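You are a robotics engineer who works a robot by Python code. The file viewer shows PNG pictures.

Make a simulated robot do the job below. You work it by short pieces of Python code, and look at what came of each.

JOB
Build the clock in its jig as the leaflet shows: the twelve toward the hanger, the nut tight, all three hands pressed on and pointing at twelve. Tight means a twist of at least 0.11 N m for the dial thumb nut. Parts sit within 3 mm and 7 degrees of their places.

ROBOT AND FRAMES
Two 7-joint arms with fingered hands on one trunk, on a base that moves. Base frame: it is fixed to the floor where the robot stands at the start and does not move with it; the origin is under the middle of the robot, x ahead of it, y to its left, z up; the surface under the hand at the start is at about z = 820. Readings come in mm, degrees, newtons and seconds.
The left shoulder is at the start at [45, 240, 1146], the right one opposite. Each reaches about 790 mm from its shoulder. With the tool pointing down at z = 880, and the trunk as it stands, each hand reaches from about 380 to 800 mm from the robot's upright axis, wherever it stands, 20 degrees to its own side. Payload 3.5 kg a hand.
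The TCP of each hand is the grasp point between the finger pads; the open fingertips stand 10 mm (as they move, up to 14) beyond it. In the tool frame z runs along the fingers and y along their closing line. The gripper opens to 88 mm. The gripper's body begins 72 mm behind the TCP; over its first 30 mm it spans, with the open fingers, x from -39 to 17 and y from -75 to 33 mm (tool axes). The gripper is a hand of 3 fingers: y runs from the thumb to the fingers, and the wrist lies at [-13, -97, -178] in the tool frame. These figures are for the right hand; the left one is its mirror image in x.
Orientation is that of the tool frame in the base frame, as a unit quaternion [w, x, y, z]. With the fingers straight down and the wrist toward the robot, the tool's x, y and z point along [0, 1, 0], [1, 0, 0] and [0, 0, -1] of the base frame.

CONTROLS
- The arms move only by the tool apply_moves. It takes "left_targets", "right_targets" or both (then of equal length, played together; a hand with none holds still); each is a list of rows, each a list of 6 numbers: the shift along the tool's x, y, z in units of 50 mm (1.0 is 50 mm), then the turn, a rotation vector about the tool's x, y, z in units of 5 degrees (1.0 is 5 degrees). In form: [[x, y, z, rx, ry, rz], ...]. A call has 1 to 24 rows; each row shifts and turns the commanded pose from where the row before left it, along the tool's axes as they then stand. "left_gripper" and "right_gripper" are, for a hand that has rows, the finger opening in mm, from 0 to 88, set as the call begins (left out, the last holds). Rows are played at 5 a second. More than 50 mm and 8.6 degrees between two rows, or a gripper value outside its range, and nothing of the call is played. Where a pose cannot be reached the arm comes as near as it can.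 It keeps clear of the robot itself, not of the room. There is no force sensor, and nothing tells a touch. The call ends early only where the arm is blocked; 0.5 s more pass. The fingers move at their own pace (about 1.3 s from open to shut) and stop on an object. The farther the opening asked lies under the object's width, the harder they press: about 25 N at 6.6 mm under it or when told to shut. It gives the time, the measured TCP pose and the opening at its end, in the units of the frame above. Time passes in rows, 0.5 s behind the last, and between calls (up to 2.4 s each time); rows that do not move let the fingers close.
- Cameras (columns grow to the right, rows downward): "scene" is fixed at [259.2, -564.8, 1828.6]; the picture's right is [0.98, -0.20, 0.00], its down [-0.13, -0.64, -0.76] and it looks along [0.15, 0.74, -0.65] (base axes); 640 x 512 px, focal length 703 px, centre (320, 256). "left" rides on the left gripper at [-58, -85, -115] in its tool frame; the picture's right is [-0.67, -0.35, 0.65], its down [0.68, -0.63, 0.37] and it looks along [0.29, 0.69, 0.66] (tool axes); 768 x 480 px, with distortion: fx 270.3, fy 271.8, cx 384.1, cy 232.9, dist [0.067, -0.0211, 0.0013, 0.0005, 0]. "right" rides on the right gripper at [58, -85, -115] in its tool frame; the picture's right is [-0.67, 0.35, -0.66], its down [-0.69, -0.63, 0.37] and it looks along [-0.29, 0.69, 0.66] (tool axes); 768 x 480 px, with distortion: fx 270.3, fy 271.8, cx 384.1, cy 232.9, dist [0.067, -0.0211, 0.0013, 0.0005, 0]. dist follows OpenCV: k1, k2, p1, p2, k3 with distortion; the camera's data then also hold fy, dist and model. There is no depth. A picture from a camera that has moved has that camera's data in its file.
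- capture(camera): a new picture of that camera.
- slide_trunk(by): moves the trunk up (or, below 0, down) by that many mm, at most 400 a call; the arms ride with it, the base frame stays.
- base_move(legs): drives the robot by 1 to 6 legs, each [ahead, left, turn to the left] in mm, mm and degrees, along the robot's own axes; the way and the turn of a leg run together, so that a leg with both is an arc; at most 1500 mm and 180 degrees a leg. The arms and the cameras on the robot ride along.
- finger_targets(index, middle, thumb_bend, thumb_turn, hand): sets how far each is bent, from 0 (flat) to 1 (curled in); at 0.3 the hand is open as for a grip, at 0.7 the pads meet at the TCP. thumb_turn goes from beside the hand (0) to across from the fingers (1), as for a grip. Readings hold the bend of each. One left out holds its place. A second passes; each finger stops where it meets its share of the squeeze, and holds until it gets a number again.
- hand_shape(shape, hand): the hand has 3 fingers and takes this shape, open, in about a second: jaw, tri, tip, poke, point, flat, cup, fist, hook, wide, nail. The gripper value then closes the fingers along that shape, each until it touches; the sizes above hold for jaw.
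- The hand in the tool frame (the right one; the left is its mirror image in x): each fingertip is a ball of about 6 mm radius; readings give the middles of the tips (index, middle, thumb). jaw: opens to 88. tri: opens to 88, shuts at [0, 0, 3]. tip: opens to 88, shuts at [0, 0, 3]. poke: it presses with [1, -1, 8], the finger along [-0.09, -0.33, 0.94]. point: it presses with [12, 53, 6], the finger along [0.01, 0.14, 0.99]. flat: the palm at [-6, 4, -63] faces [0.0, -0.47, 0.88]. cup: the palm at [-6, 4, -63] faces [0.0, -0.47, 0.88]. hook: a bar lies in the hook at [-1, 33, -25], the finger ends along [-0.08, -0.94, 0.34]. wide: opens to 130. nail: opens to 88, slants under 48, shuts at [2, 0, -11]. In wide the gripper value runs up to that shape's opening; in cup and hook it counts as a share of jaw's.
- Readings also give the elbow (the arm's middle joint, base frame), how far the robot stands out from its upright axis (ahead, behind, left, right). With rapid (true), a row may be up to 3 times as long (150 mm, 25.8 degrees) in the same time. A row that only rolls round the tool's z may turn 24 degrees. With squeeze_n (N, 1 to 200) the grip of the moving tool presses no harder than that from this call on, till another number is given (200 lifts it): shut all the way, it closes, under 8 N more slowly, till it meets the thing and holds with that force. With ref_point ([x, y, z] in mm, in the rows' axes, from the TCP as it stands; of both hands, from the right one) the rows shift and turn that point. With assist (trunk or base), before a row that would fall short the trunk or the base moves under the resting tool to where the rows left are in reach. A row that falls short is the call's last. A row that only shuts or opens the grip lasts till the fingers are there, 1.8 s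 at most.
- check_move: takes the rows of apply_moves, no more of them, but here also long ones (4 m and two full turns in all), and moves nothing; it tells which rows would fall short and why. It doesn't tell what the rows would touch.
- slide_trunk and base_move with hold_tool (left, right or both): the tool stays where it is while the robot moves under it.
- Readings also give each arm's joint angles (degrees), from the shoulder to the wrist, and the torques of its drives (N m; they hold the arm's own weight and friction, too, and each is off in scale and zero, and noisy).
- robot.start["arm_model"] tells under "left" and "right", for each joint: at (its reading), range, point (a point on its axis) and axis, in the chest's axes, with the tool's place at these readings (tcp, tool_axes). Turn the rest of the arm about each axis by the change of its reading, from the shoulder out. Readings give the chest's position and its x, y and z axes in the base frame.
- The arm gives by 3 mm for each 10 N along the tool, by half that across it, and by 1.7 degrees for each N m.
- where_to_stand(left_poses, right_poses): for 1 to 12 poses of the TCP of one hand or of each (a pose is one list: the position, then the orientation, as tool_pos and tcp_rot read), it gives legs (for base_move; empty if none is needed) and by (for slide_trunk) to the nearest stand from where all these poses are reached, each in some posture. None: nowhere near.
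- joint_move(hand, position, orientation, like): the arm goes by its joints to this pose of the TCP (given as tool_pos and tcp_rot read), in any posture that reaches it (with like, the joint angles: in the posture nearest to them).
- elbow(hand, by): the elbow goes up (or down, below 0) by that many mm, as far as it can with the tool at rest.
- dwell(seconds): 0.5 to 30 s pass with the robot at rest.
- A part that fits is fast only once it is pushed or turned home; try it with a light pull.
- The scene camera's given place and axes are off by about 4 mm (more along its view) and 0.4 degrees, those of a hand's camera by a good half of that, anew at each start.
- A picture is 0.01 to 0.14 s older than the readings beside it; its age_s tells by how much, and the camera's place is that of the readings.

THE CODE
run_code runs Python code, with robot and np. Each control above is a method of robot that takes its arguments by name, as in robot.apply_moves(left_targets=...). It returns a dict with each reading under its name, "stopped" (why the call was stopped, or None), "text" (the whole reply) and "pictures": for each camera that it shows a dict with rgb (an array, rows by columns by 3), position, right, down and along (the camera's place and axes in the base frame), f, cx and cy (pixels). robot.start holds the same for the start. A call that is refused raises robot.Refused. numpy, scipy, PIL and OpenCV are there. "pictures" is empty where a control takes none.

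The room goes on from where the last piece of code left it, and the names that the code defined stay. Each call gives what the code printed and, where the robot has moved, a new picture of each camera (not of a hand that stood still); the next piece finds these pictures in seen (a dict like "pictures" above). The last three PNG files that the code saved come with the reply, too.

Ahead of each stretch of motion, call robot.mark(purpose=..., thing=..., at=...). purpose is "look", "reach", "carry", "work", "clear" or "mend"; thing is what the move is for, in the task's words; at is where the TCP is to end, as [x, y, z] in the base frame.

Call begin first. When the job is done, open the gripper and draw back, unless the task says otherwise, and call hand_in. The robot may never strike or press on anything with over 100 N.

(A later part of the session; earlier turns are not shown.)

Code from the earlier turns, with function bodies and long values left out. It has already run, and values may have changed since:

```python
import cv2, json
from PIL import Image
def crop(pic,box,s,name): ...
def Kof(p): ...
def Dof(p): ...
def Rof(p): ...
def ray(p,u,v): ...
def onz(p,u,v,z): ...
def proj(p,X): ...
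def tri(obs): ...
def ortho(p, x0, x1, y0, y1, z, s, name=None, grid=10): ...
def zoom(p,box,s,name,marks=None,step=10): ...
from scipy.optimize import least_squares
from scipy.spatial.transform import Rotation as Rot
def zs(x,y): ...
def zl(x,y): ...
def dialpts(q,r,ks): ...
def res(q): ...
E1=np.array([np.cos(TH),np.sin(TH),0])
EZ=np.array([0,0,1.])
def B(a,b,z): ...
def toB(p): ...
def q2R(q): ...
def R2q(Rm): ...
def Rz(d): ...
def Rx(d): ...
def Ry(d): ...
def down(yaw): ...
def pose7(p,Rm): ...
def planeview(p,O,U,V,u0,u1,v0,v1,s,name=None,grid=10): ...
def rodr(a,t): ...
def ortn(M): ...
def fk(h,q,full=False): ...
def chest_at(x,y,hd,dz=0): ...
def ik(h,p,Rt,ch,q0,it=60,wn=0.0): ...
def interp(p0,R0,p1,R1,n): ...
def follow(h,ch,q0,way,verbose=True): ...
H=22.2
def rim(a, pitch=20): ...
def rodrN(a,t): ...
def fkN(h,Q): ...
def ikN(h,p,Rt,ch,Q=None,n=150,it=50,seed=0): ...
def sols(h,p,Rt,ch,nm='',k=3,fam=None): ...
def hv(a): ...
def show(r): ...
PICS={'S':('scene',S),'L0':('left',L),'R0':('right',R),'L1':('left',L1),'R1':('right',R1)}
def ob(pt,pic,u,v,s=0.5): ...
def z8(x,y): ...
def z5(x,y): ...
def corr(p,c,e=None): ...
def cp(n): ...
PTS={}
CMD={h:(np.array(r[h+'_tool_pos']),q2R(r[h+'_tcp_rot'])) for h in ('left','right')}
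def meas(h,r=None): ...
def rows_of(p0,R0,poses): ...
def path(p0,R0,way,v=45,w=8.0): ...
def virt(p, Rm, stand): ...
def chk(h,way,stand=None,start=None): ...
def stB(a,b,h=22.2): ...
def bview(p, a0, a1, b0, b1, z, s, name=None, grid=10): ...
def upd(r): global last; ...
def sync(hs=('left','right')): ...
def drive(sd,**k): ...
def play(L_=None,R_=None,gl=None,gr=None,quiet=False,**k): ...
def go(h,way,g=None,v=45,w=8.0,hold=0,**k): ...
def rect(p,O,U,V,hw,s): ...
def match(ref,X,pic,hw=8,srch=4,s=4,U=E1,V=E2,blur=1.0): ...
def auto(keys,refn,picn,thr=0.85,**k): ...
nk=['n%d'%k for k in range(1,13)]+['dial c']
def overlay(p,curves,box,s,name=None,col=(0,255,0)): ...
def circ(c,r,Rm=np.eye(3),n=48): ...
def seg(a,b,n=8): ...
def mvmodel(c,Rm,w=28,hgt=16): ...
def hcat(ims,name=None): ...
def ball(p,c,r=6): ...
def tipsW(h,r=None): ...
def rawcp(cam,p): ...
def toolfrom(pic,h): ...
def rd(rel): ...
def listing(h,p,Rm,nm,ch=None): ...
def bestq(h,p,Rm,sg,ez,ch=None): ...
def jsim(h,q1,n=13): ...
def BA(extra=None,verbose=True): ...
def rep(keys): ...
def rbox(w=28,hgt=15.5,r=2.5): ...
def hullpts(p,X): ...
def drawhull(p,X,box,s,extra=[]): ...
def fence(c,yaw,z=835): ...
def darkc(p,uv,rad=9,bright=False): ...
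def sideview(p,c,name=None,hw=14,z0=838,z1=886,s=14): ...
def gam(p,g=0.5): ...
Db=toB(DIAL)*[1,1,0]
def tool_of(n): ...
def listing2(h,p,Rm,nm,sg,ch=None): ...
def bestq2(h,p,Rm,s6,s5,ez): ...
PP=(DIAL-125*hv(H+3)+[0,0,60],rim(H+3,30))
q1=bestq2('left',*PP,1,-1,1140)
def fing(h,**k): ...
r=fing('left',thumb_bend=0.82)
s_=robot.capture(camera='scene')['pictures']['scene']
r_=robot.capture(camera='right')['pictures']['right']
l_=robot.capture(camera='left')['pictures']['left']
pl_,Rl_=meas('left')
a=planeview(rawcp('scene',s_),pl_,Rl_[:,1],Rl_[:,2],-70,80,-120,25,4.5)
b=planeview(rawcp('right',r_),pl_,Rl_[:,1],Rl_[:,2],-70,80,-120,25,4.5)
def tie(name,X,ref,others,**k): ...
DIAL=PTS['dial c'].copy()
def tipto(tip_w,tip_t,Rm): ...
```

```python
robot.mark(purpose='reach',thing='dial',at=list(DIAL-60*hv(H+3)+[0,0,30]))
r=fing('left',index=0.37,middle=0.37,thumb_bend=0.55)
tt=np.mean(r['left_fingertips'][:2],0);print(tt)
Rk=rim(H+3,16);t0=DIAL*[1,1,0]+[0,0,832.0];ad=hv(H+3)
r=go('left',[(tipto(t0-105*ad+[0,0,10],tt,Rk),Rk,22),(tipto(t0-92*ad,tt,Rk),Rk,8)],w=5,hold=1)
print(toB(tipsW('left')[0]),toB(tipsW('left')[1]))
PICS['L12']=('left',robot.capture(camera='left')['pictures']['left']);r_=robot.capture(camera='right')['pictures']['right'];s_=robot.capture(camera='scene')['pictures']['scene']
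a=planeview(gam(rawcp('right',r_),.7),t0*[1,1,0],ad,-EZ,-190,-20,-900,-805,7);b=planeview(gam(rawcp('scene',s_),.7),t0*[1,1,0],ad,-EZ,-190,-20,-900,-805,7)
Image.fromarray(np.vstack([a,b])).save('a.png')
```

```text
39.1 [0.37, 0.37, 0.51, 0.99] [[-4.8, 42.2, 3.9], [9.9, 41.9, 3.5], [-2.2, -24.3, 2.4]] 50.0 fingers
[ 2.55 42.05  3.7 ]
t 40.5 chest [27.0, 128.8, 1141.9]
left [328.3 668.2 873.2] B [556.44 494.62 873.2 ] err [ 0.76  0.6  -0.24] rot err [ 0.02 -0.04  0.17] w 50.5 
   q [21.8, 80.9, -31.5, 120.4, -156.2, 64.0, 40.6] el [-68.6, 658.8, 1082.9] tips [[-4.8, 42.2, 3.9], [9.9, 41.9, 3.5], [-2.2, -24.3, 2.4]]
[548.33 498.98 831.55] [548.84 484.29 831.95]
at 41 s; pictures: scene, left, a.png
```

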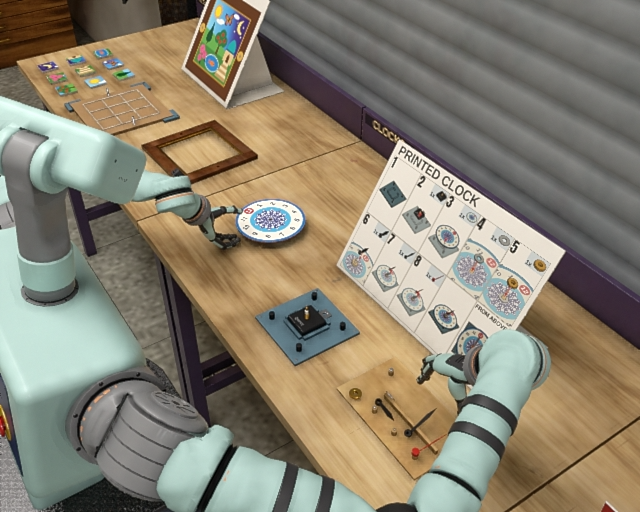

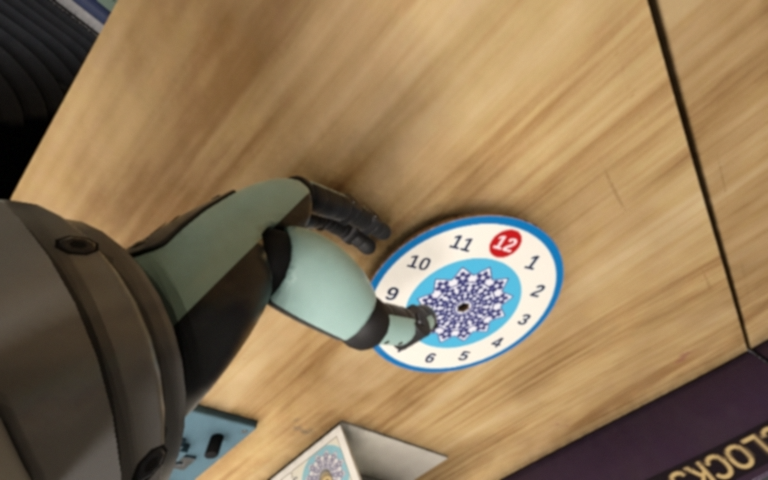

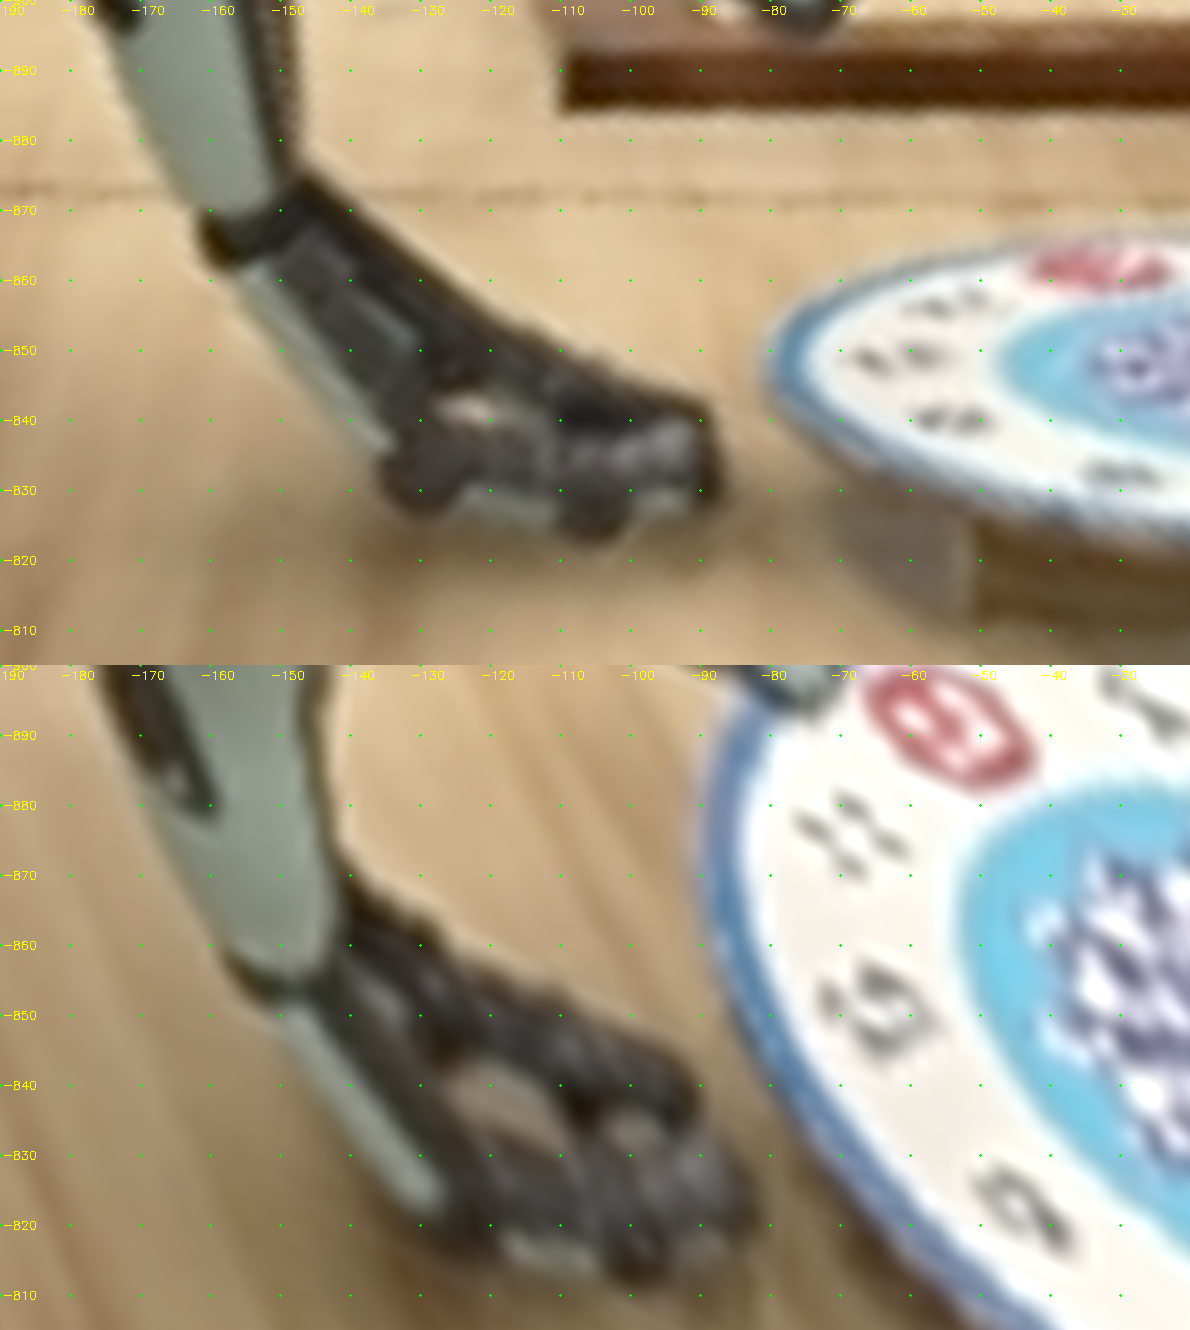

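```python
p,Rm=CMD['left']
r=go('left',[(p+6*ad+[0,0,-2],Rm,7),(p+23*ad+[0,0,-2],Rm,6)],hold=1)
print(toB(tipsW('left')[0]),toB(tipsW('left')[1]))
def snap(h):
    pic=robot.capture(camera=h)['pictures'][h];n=h[0].upper()+str(1+max([int(k[1:]) for k in PICS if k[0]==h[0].upper() and k[1:].isdigit()]));PICS[n]=(h,pic);return n
n=snap('left');r_=robot.capture(camera='right')['pictures']['right']
for k in ('dial c','n12','n3','n6'): print(k,match(cp('L11'),PTS[k],cp(n),hw=7,srch=5))
a=planeview(gam(rawcp('right',r_),.7),t0*[1,1,0],ad,-EZ,-160,10,-900,-805,7,'a.png')
```

```text
t 42.0 chest [26.6, 128.7, 1142.0]
left [347.2 677.4 872.4] B [577.41 496.   872.4 ] err [-1.15  0.01  0.96] rot err [-0.05  0.2   0.07] w 50.9 
   q [25.9, 78.2, -33.1, 115.7, -154.4, 64.7, 36.8] el [-56.7, 661.6, 1075.4] tips [[-4.6, 42.2, 2.6], [9.9, 41.9, 3.5], [-2.2, -24.3, 2.4]]
[567.9  500.12 831.15] [569.62 485.69 831.18]
dial c (array([446.53, 297.22]), 0.9901990294456482, array([ 0.5 , -1.13]))
n12 (array([488.08, 229.38]), 0.9786463379859924, array([ 0.99, -1.31]))
n3 (array([510.92, 310.68]), 0.990136444568634, array([-0.04, -1.55]))
n6 (array([413.4 , 351.08]), 0.9093806743621826, array([ 0.2 , -1.15]))
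at 42 s; pictures: scene, left, a.png
```

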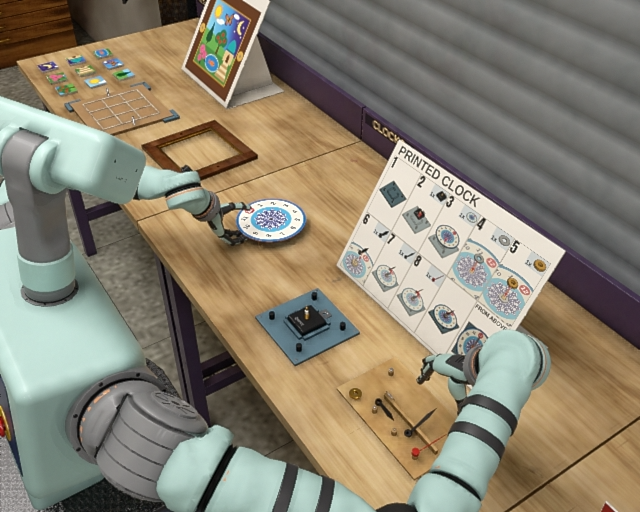

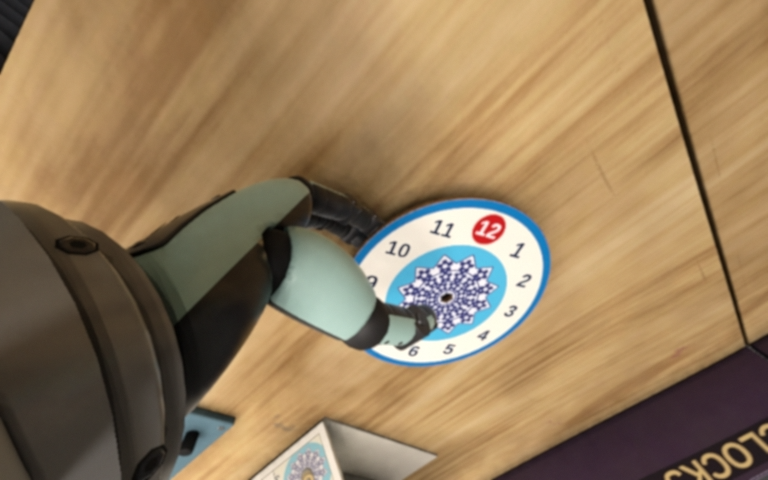

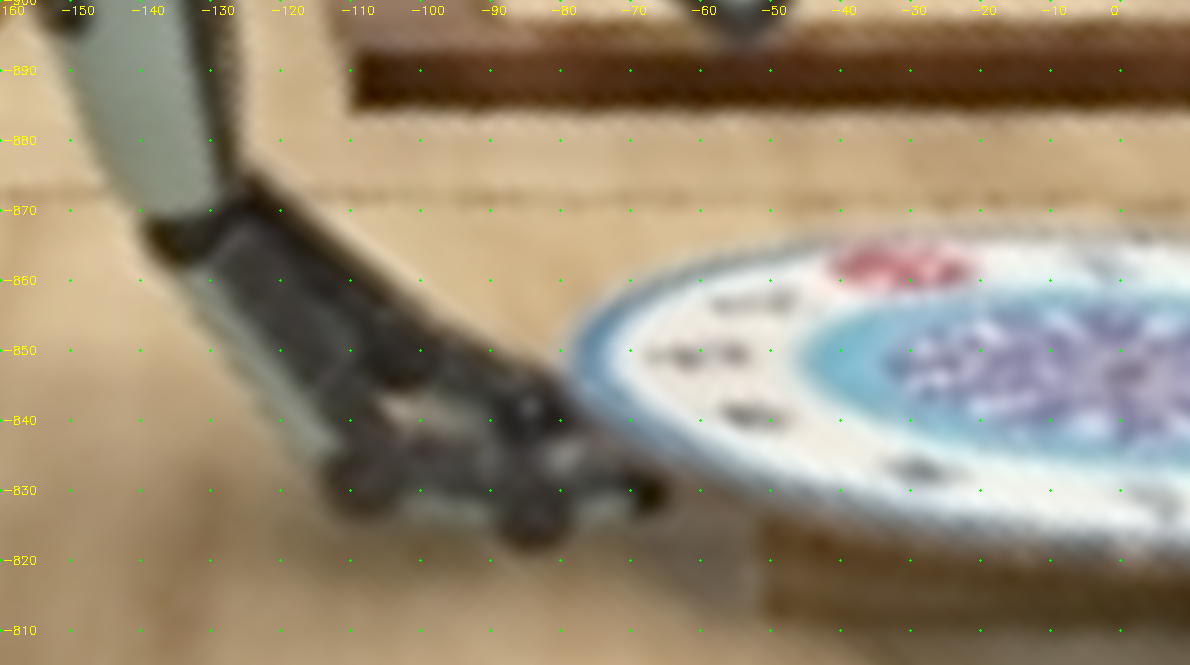

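```python
p,Rm=CMD['left']
r=go('left',[(p+3*ad+[0,0,-1.3],Rm)],quiet=True)
print(toB(tipsW('left')[0]),toB(tipsW('left')[1]))
r=fing('left',index=0.6,middle=0.6)
print(toB(tipsW('left')[0]),toB(tipsW('left')[1]))
n=snap('left');r_=robot.capture(camera='right')['pictures']['right']
a=planeview(gam(rawcp('right',r_),.7),t0*[1,1,0],ad,-EZ,-150,90,-910,-805,5,'a.png')
zoom(cp(n),(330,170,580,390),4,'b.png');
```

```text
[571.64 500.2  831.57] [573.25 488.57 832.65]
43.6 [0.56, 0.46, 0.53, 0.99] [[-5.0, 20.9, 3.7], [9.4, 31.5, 3.6], [-2.2, -24.3, 2.4]] 29.8 fingers
[578.88 501.93 850.59] [576.65 487.38 840.44]
at 44 s; pictures: scene, left, a.png, b.png
```

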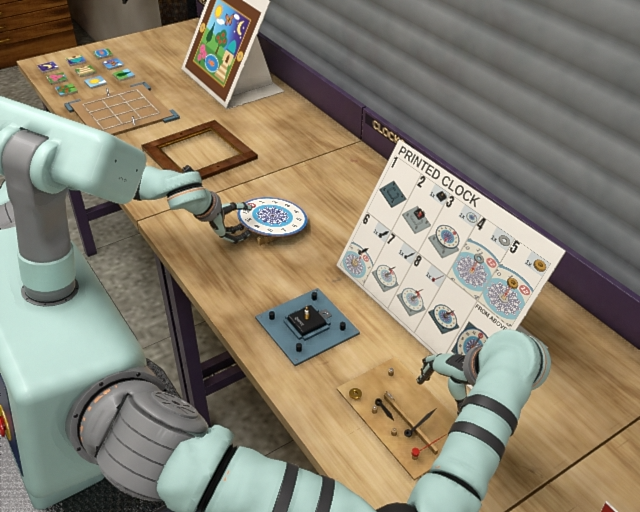

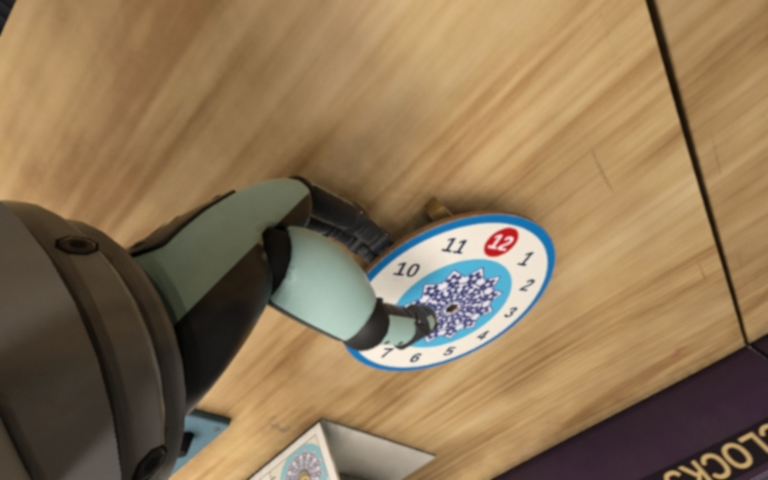

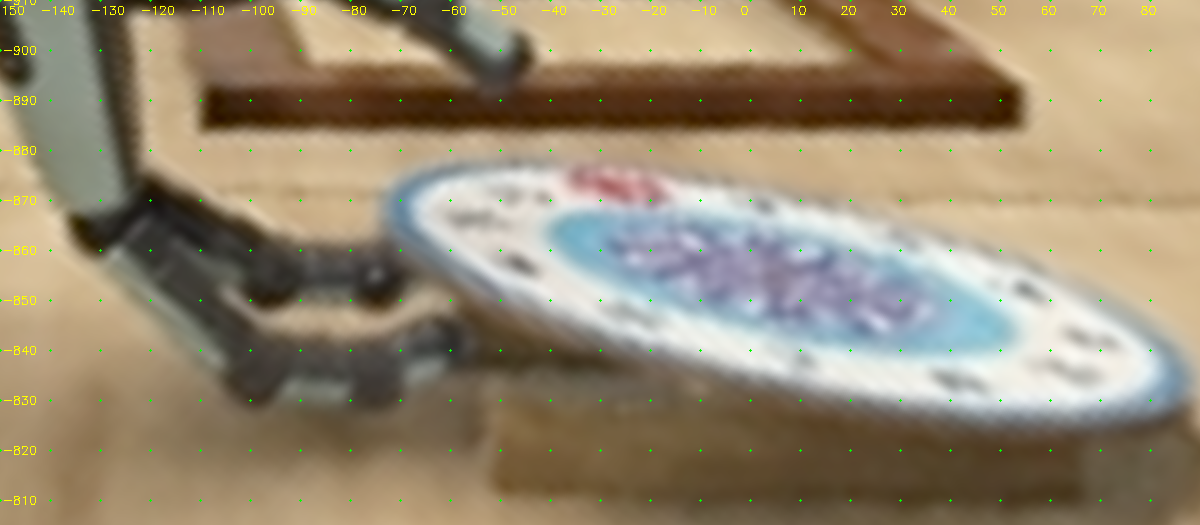

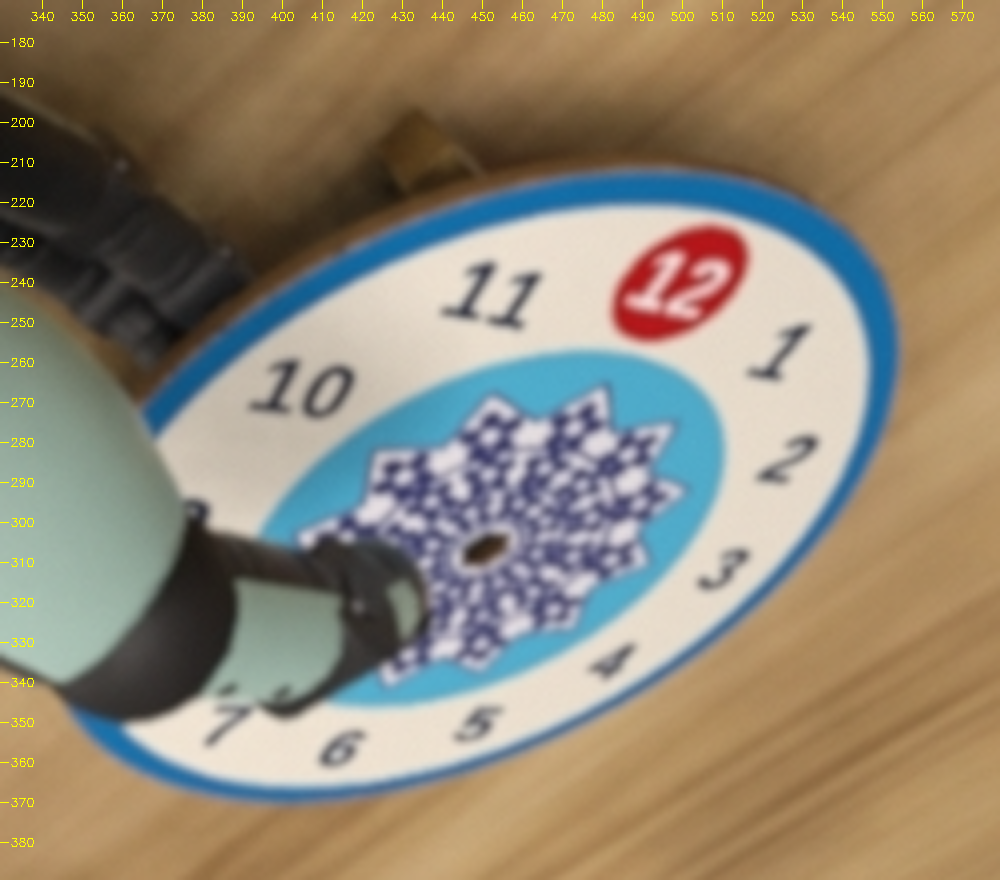

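```python
r=fing('left',index=0.6,middle=0.6)
print(r['text'])
print(toB(tipsW('left')[0]),toB(tipsW('left')[1]))
n=snap('left');r_=robot.capture(camera='right')['pictures']['right']
a=planeview(gam(rawcp('right',r_),.7),t0*[1,1,0],ad,-EZ,-150,90,-910,-805,5,'a.png')
zoom(cp(n),(330,170,580,390),4,'b.png');
```

```text
44.6 [0.59, 0.59, 0.55, 0.99] [[-4.3, 18.5, 2.9], [9.0, 17.9, 2.9], [-2.9, -23.6, 3.6]] 26.3 fingers
t: 44.6
left_tool_pos: [350.6, 679.9, 871.7]
left_tcp_rot: [-0.508, 0.676, -0.427, 0.321]
left_gripper_width: 26.3
left_shape: fingers
left_bend: [0.59, 0.59, 0.55, 0.99]
left_fingertips: [[-4.3, 18.5, 2.9], [9.0, 17.9, 2.9], [-2.9, -23.6, 3.6]]
left_joint angles: [26.3, 77.6, -33.3, 114.9, -154.5, 64.5, 36.5]
left_joint torques: [7.29, 9.31, 5.83, 1.75, -0.29, -0.26, -0.01]
left_elbow: [-53.1, 660.3, 1068.0]
right_tool_pos: [589.9, 71.4, 935.6]
right_tcp_rot: [-0.002, -0.195, 0.981, 0.002]
right_gripper_width: 87.7
right_shape: jaw
right_bend: [0.3, 0.3, 0.3, 0.97]
right_fingertips: [[5.4, 49.0, 2.7], [-9.1, 49.7, 2.7], [0.2, -49.9, 0.5]]
right_joint angles: [53.0, 59.0, -27.7, 84.1, 135.9, -105.4, -28.8]
right_joint torques: [11.63, 7.51, 7.15, 1.09, 0.37, 0.08, 0.07]
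right_elbow: [424.1, -201.7, 1057.6]
trunk travel left (down, up): [-221.0, 234.0]
robot x, y, heading: [11.0, 124.0, 22.3]
stands out: [588.0, 262.0, 593.0, 530.0]
chest position: [27.0, 128.8, 1142.0]
chest axes: [[0.9142, 0.3769, -0.1494], [-0.3812, 0.9245, -0.0003], [0.138, 0.0572, 0.9888]]
[578.91 501.19 853.12] [579.82 487.92 853.7 ]
at 45 s; pictures: scene, a.png, b.png
```

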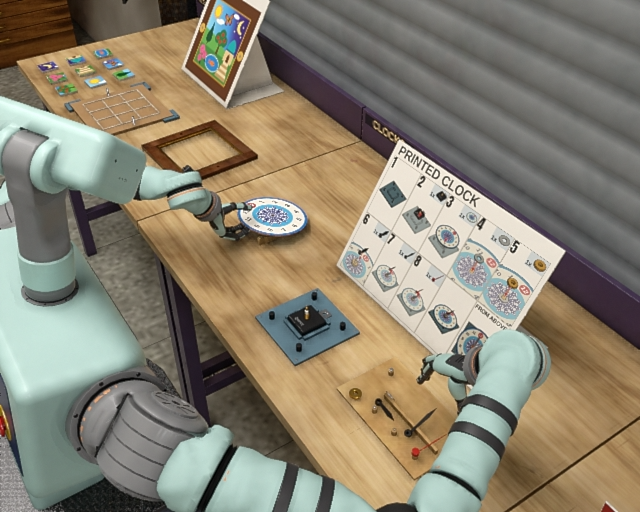

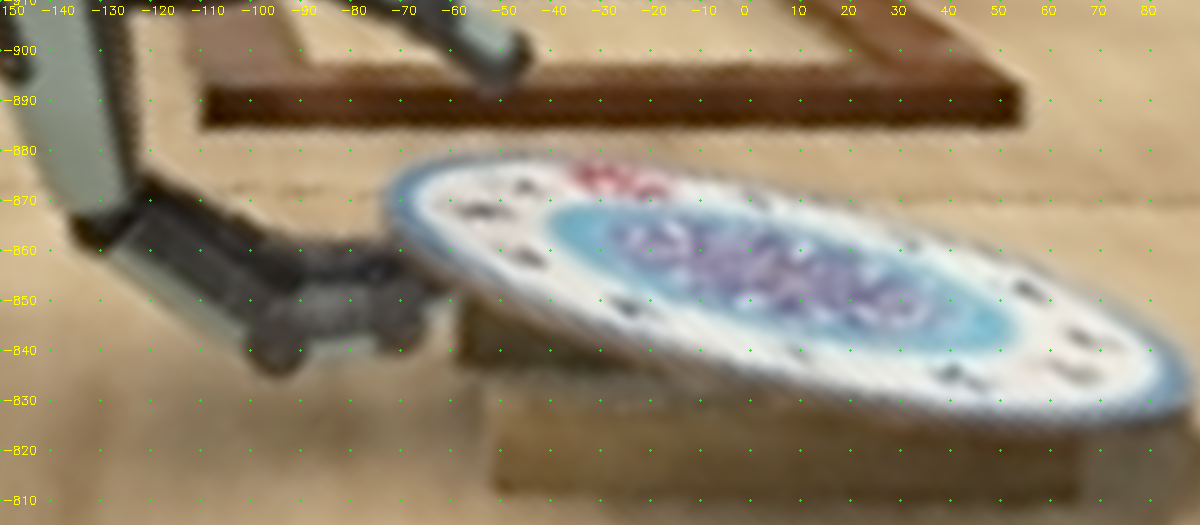

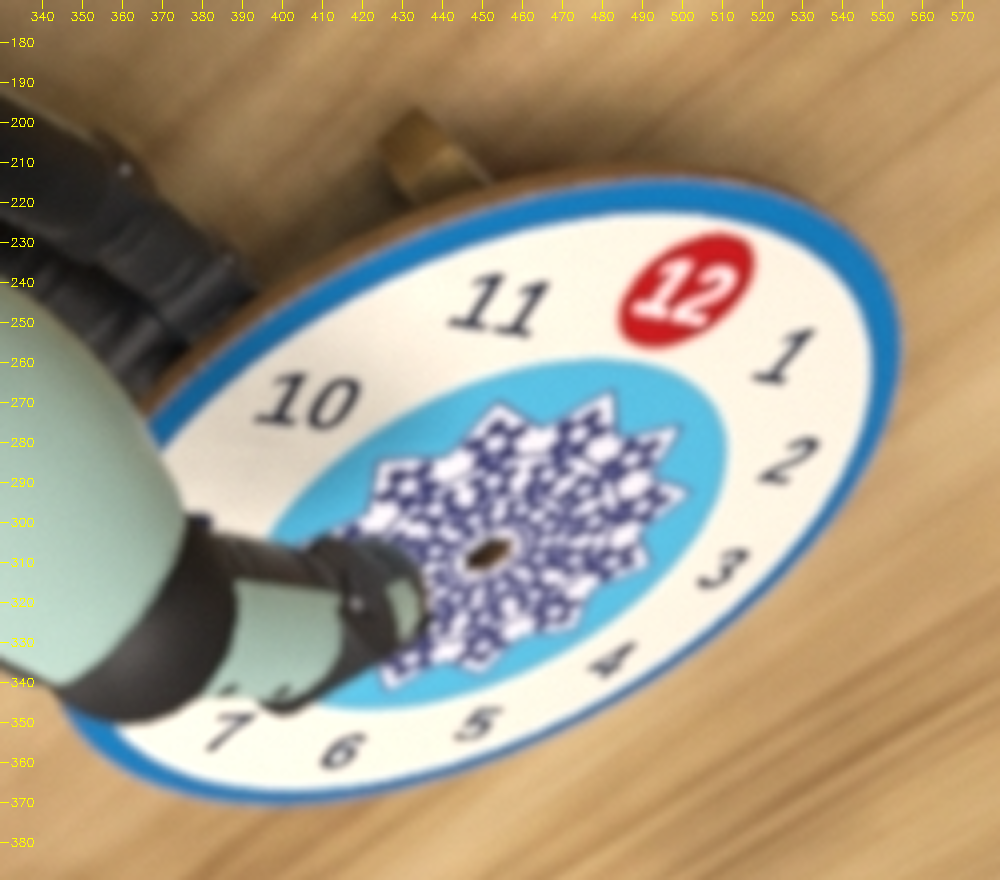

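```python
d=PTS['n12']-PTS['n6'];DY0=np.degrees(np.arctan2(d[1],d[0]));D0=(DIAL.copy(),Rz(DY0))   # dial frame: x toward the twelve, origin on the top face
DREF=cp('R3');DREF2=cp('L11')
DP=[np.array([60.5*np.cos(-k*np.pi/6),60.5*np.sin(-k*np.pi/6),0]) for k in range(12)]+[np.array([33*np.cos(k*np.pi/6+.26),33*np.sin(k*np.pi/6+.26),0]) for k in range(12)]+[np.array([16*np.cos(k*np.pi/3),16*np.sin(k*np.pi/3),0]) for k in range(6)]
def dmatch(pic,pose,hw=8,srch=3,s=3,thr=0.85,blur=0.9):
    out=[]
    for X in DP:
        a=rect(DREF2,D0[0]+D0[1]@X,D0[1][:,0],D0[1][:,1],hw,s) if (D0[1]@X)@E1>-35 else rect(DREF,D0[0]+D0[1]@X,D0[1][:,0],D0[1][:,1],hw,s)
        b=rect(pic,pose[0]+pose[1]@X,pose[1][:,0],pose[1][:,1],hw+srch,s)
        if a is None or b is None:continue
        m=cv2.matchTemplate(cv2.GaussianBlur(b,(0,0),blur*s),cv2.GaussianBlur(a,(0,0),blur*s),cv2.TM_CCOEFF_NORMED);i,j=np.unravel_index(m.argmax(),m.shape)
        if i in(0,m.shape[0]-1) or j in(0,m.shape[1]-1) or m.max()<thr:continue
        di=.5*(m[i-1,j]-m[i+1,j])/(m[i-1,j]-2*m[i,j]+m[i+1,j]);dj=.5*(m[i,j-1]-m[i,j+1])/(m[i,j-1]-2*m[i,j]+m[i,j+1])
        dd=np.array([j+dj,i+di,0])/s-[srch,srch,0];out.append((X,proj(pic,pose[0]+pose[1]@(X+dd))[0]))
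    return out
def dsolve(obs,pose):
    def res(x):
        Rm=Rot.from_rotvec(x[3:]).as_matrix()@pose[1]
        return np.concatenate([(proj(pic,np.array([o[0] for o in ms])@Rm.T+pose[0]+x[:3])-np.array([o[1] for o in ms])).ravel() for pic,ms in obs if len(ms)])
    s=least_squares(res,np.zeros(6),loss='soft_l1',f_scale=0.4);x=s.x
    return (pose[0]+x[:3],Rot.from_rotvec(x[3:]).as_matrix()@pose[1]),np.sqrt(np.mean(s.fun**2))
def dfit(pics,pose,init=None):
    if init: pose,_=dsolve([(pics[0],[(DP[k%12] if k else np.zeros(3),np.array(uv,float)) for k,uv in init.items()])],pose)
    for sr in (4,2,2):
        obs=[(p,dmatch(p,pose,srch=sr)) for p in pics];pose,e=dsolve(obs,pose)
    print('dial B',toB(pose[0]),'twelve rel %.2f'%(np.degrees(np.arctan2(pose[1][1,0],pose[1][0,0]))-22.0),'normal B (deg)',np.degrees(toB(pose[1][:,2])[:2]),'n',[len(o[1]) for o in obs],'rms %.2f'%e)
    return pose
dp=dfit([cp('L12')],D0)
dp=dfit([cp(n)],D0,{12:(501,242),11:(454,245),10:(406,270),1:(526,258),2:(527,284),3:(510,312),4:(483,335),5:(448,350),6:(415,357),0:(451.5,308)})
pl_,Rl_=meas('left');print('in tool',Rl_.T@(dp[0]-pl_),Rl_.T@dp[1][:,2])
r=fing('left',thumb_bend=0.86)
n=snap('left');r_=robot.capture(camera='right')['pictures']['right']
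a=planeview(gam(rawcp('right',r_),.7),t0*[1,1,0],ad,-EZ,-150,90,-910,-805,5,'a.png')
zoom(cp(n),(330,170,600,420),4,'b.png');
```

```text
dial B [637.96 494.97 843.2 ] twelve rel 114.91 normal B (deg) [-0.03  0.07] n [25] rms 0.09
dial B [643.54 495.79 851.22] twelve rel 114.09 normal B (deg) [9.97 0.04] n [21] rms 0.06
in tool [ 4.74  2.47 65.12] [ 0.01 -0.99 -0.11]
45.9 [0.56, 0.59, 0.78, 1.0] [[-5.6, 20.4, 4.2], [10.2, 18.2, 3.0], [-4.6, 10.1, -6.4]] 0.2 fingers
at 46 s; pictures: scene, left, a.png, b.png
```

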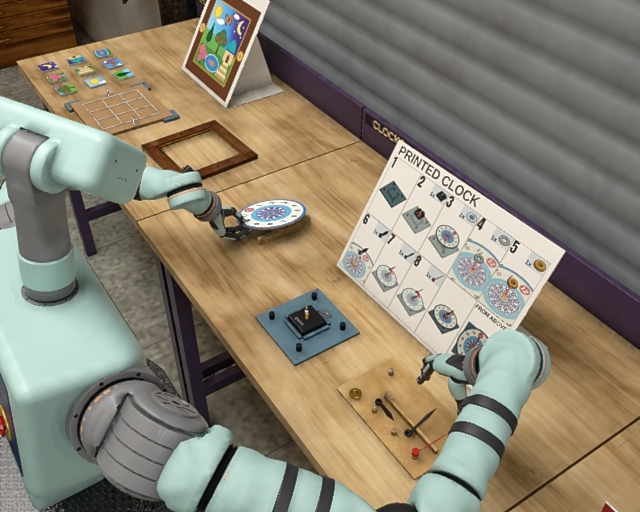

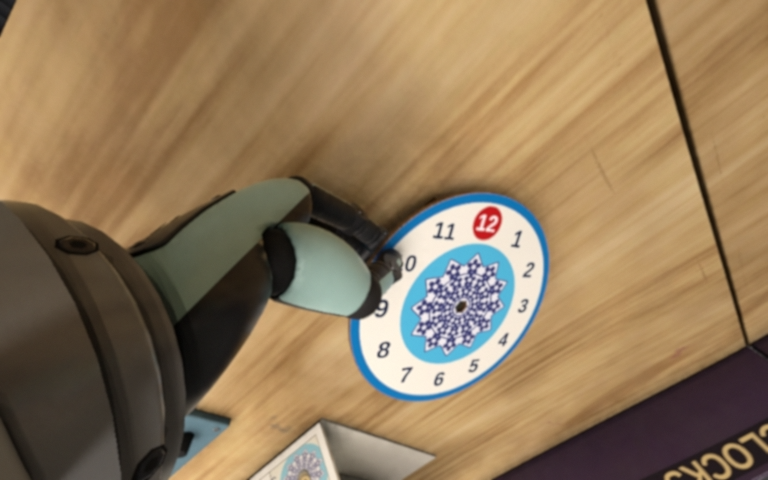

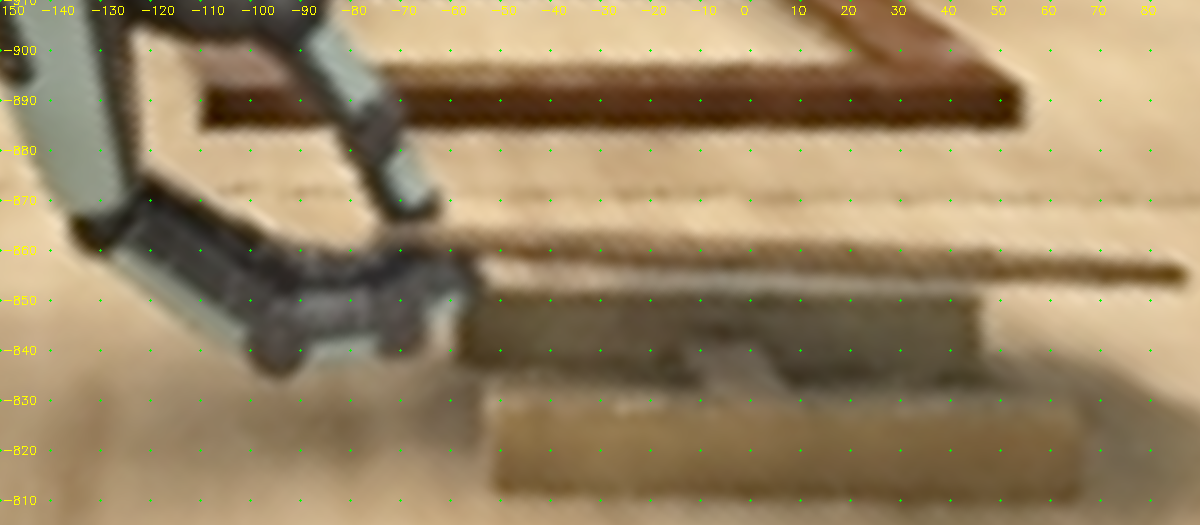

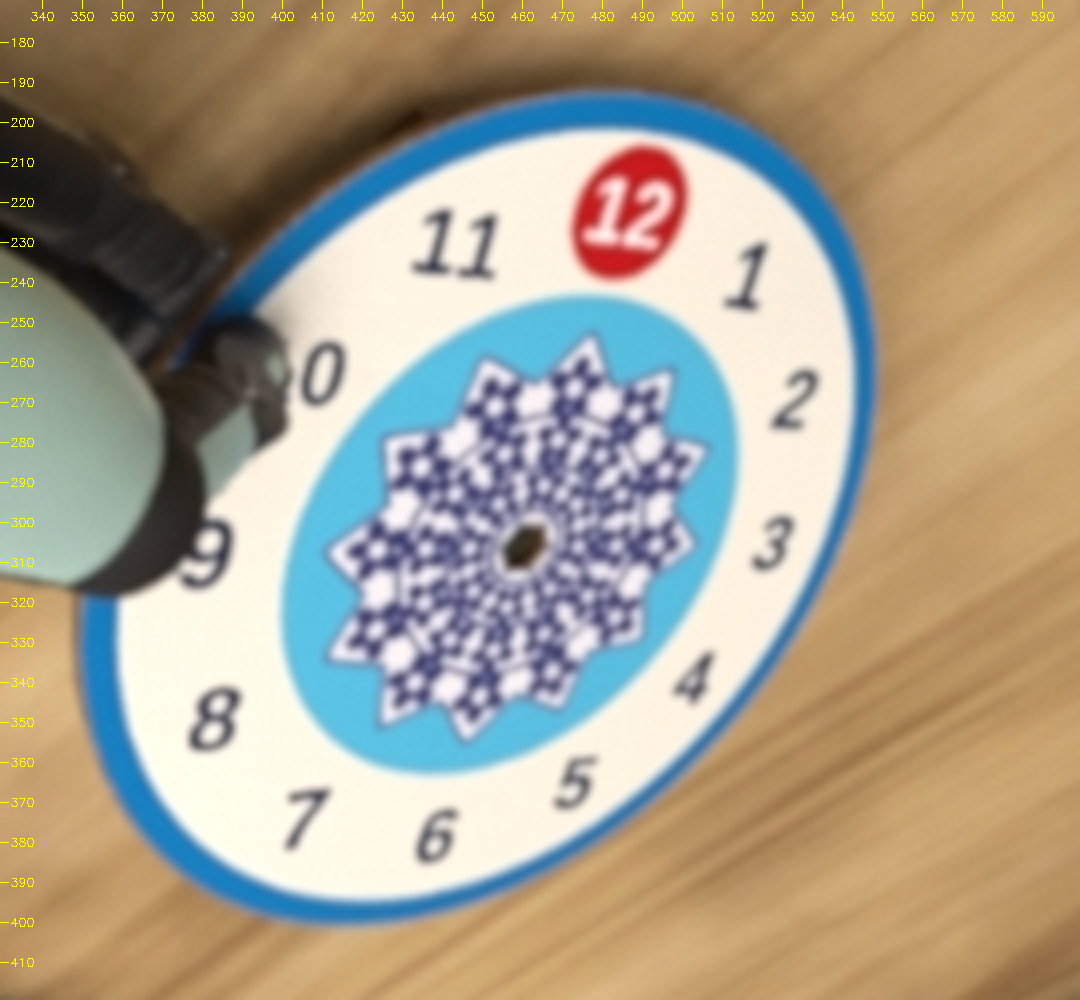

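```python
dp=dfit([cp(n)],D0,{12:(487,222.5),11:(443.5,230.5),1:(516,238),2:(528,269),3:(522.5,305),4:(503,339),5:(473,365),6:(438.5,378),7:(406,374),8:(383,349),0:(460.5,306)})
pl_,Rl_=meas('left');print('in tool',Rl_.T@(dp[0]-pl_),Rl_.T@dp[1][:,2])
for t in tipsW('left'): q_=dp[1].T@(t-dp[0]);print('tip in dial',q_,np.hypot(*q_[:2]))
for a in (-56,0,56):
    for b in (-43,43):
        X=B(Db[0]+a,Db[1]+b,840.2);print(a,b,'gap to batten',-(dp[1].T@(X-dp[0]))[2]-3)
print(r['text'])
```

```text
dial B [642.42 502.64 855.27] twelve rel 121.49 normal B (deg) [ 1.97 15.91] n [27] rms 0.06
in tool [-2.21 -1.34 63.23] [-0.28 -0.94 -0.22]
tip in dial [32.74 53.43 -6.53] 62.6624042287929
tip in dial [18.86 61.11 -8.57] 63.95765402161155
tip in dial [32.38 62.53  5.15] 70.42121417152231
-56 -43 gap to batten 27.159184231122577
-56 43 gap to batten 3.273677095460876
0 -43 gap to batten 25.235365426772734
0 43 gap to batten 1.349858291111035
56 -43 gap to batten 23.311546622422895
56 43 gap to batten -0.5739605132388061
t: 45.9
left_tool_pos: [350.6, 679.9, 871.5]
left_tcp_rot: [-0.508, 0.675, -0.427, 0.321]
left_gripper_width: 0.2
left_shape: fingers
left_bend: [0.56, 0.59, 0.78, 1.0]
left_fingertips: [[-5.6, 20.4, 4.2], [10.2, 18.2, 3.0], [-4.6, 10.1, -6.4]]
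left_joint angles: [26.3, 77.6, -33.3, 114.9, -154.4, 64.5, 36.4]
left_joint torques: [7.94, 9.64, 6.04, 1.71, -0.27, -0.28, -0.02]
left_elbow: [-53.1, 660.3, 1068.0]
right_tool_pos: [589.9, 71.4, 935.6]
right_tcp_rot: [-0.002, -0.195, 0.981, 0.002]
right_gripper_width: 87.7
right_shape: jaw
right_bend: [0.3, 0.3, 0.3, 0.97]
right_fingertips: [[5.4, 49.0, 2.7], [-9.1, 49.7, 2.7], [0.2, -49.9, 0.5]]
right_joint angles: [53.0, 59.0, -27.7, 84.1, 135.9, -105.4, -28.8]
right_joint torques: [11.56, 7.51, 7.56, 1.29, 0.4, 0.12, 0.08]
right_elbow: [424.1, -201.7, 1057.6]
trunk travel left (down, up): [-221.0, 234.0]
robot x, y, heading: [11.0, 123.9, 22.3]
stands out: [588.0, 262.0, 593.0, 530.0]
chest position: [27.1, 128.8, 1141.9]
chest axes: [[0.9141, 0.3768, -0.1494], [-0.3812, 0.9245, -0.0003], [0.138, 0.0572, 0.9888]]
at 46 s; pictures: none, as the robot has not moved
```

```python
ND=n
zoom(cp('R5'),(190,180,350,320),8,'a.png');
zoom(cp('R5'),(0,295,260,480),5,'b.png');
zoom(cp('R8'),(205,150,400,340),6,'c.png');
```

```text
at 46 s; pictures: a.png, b.png, c.png
```

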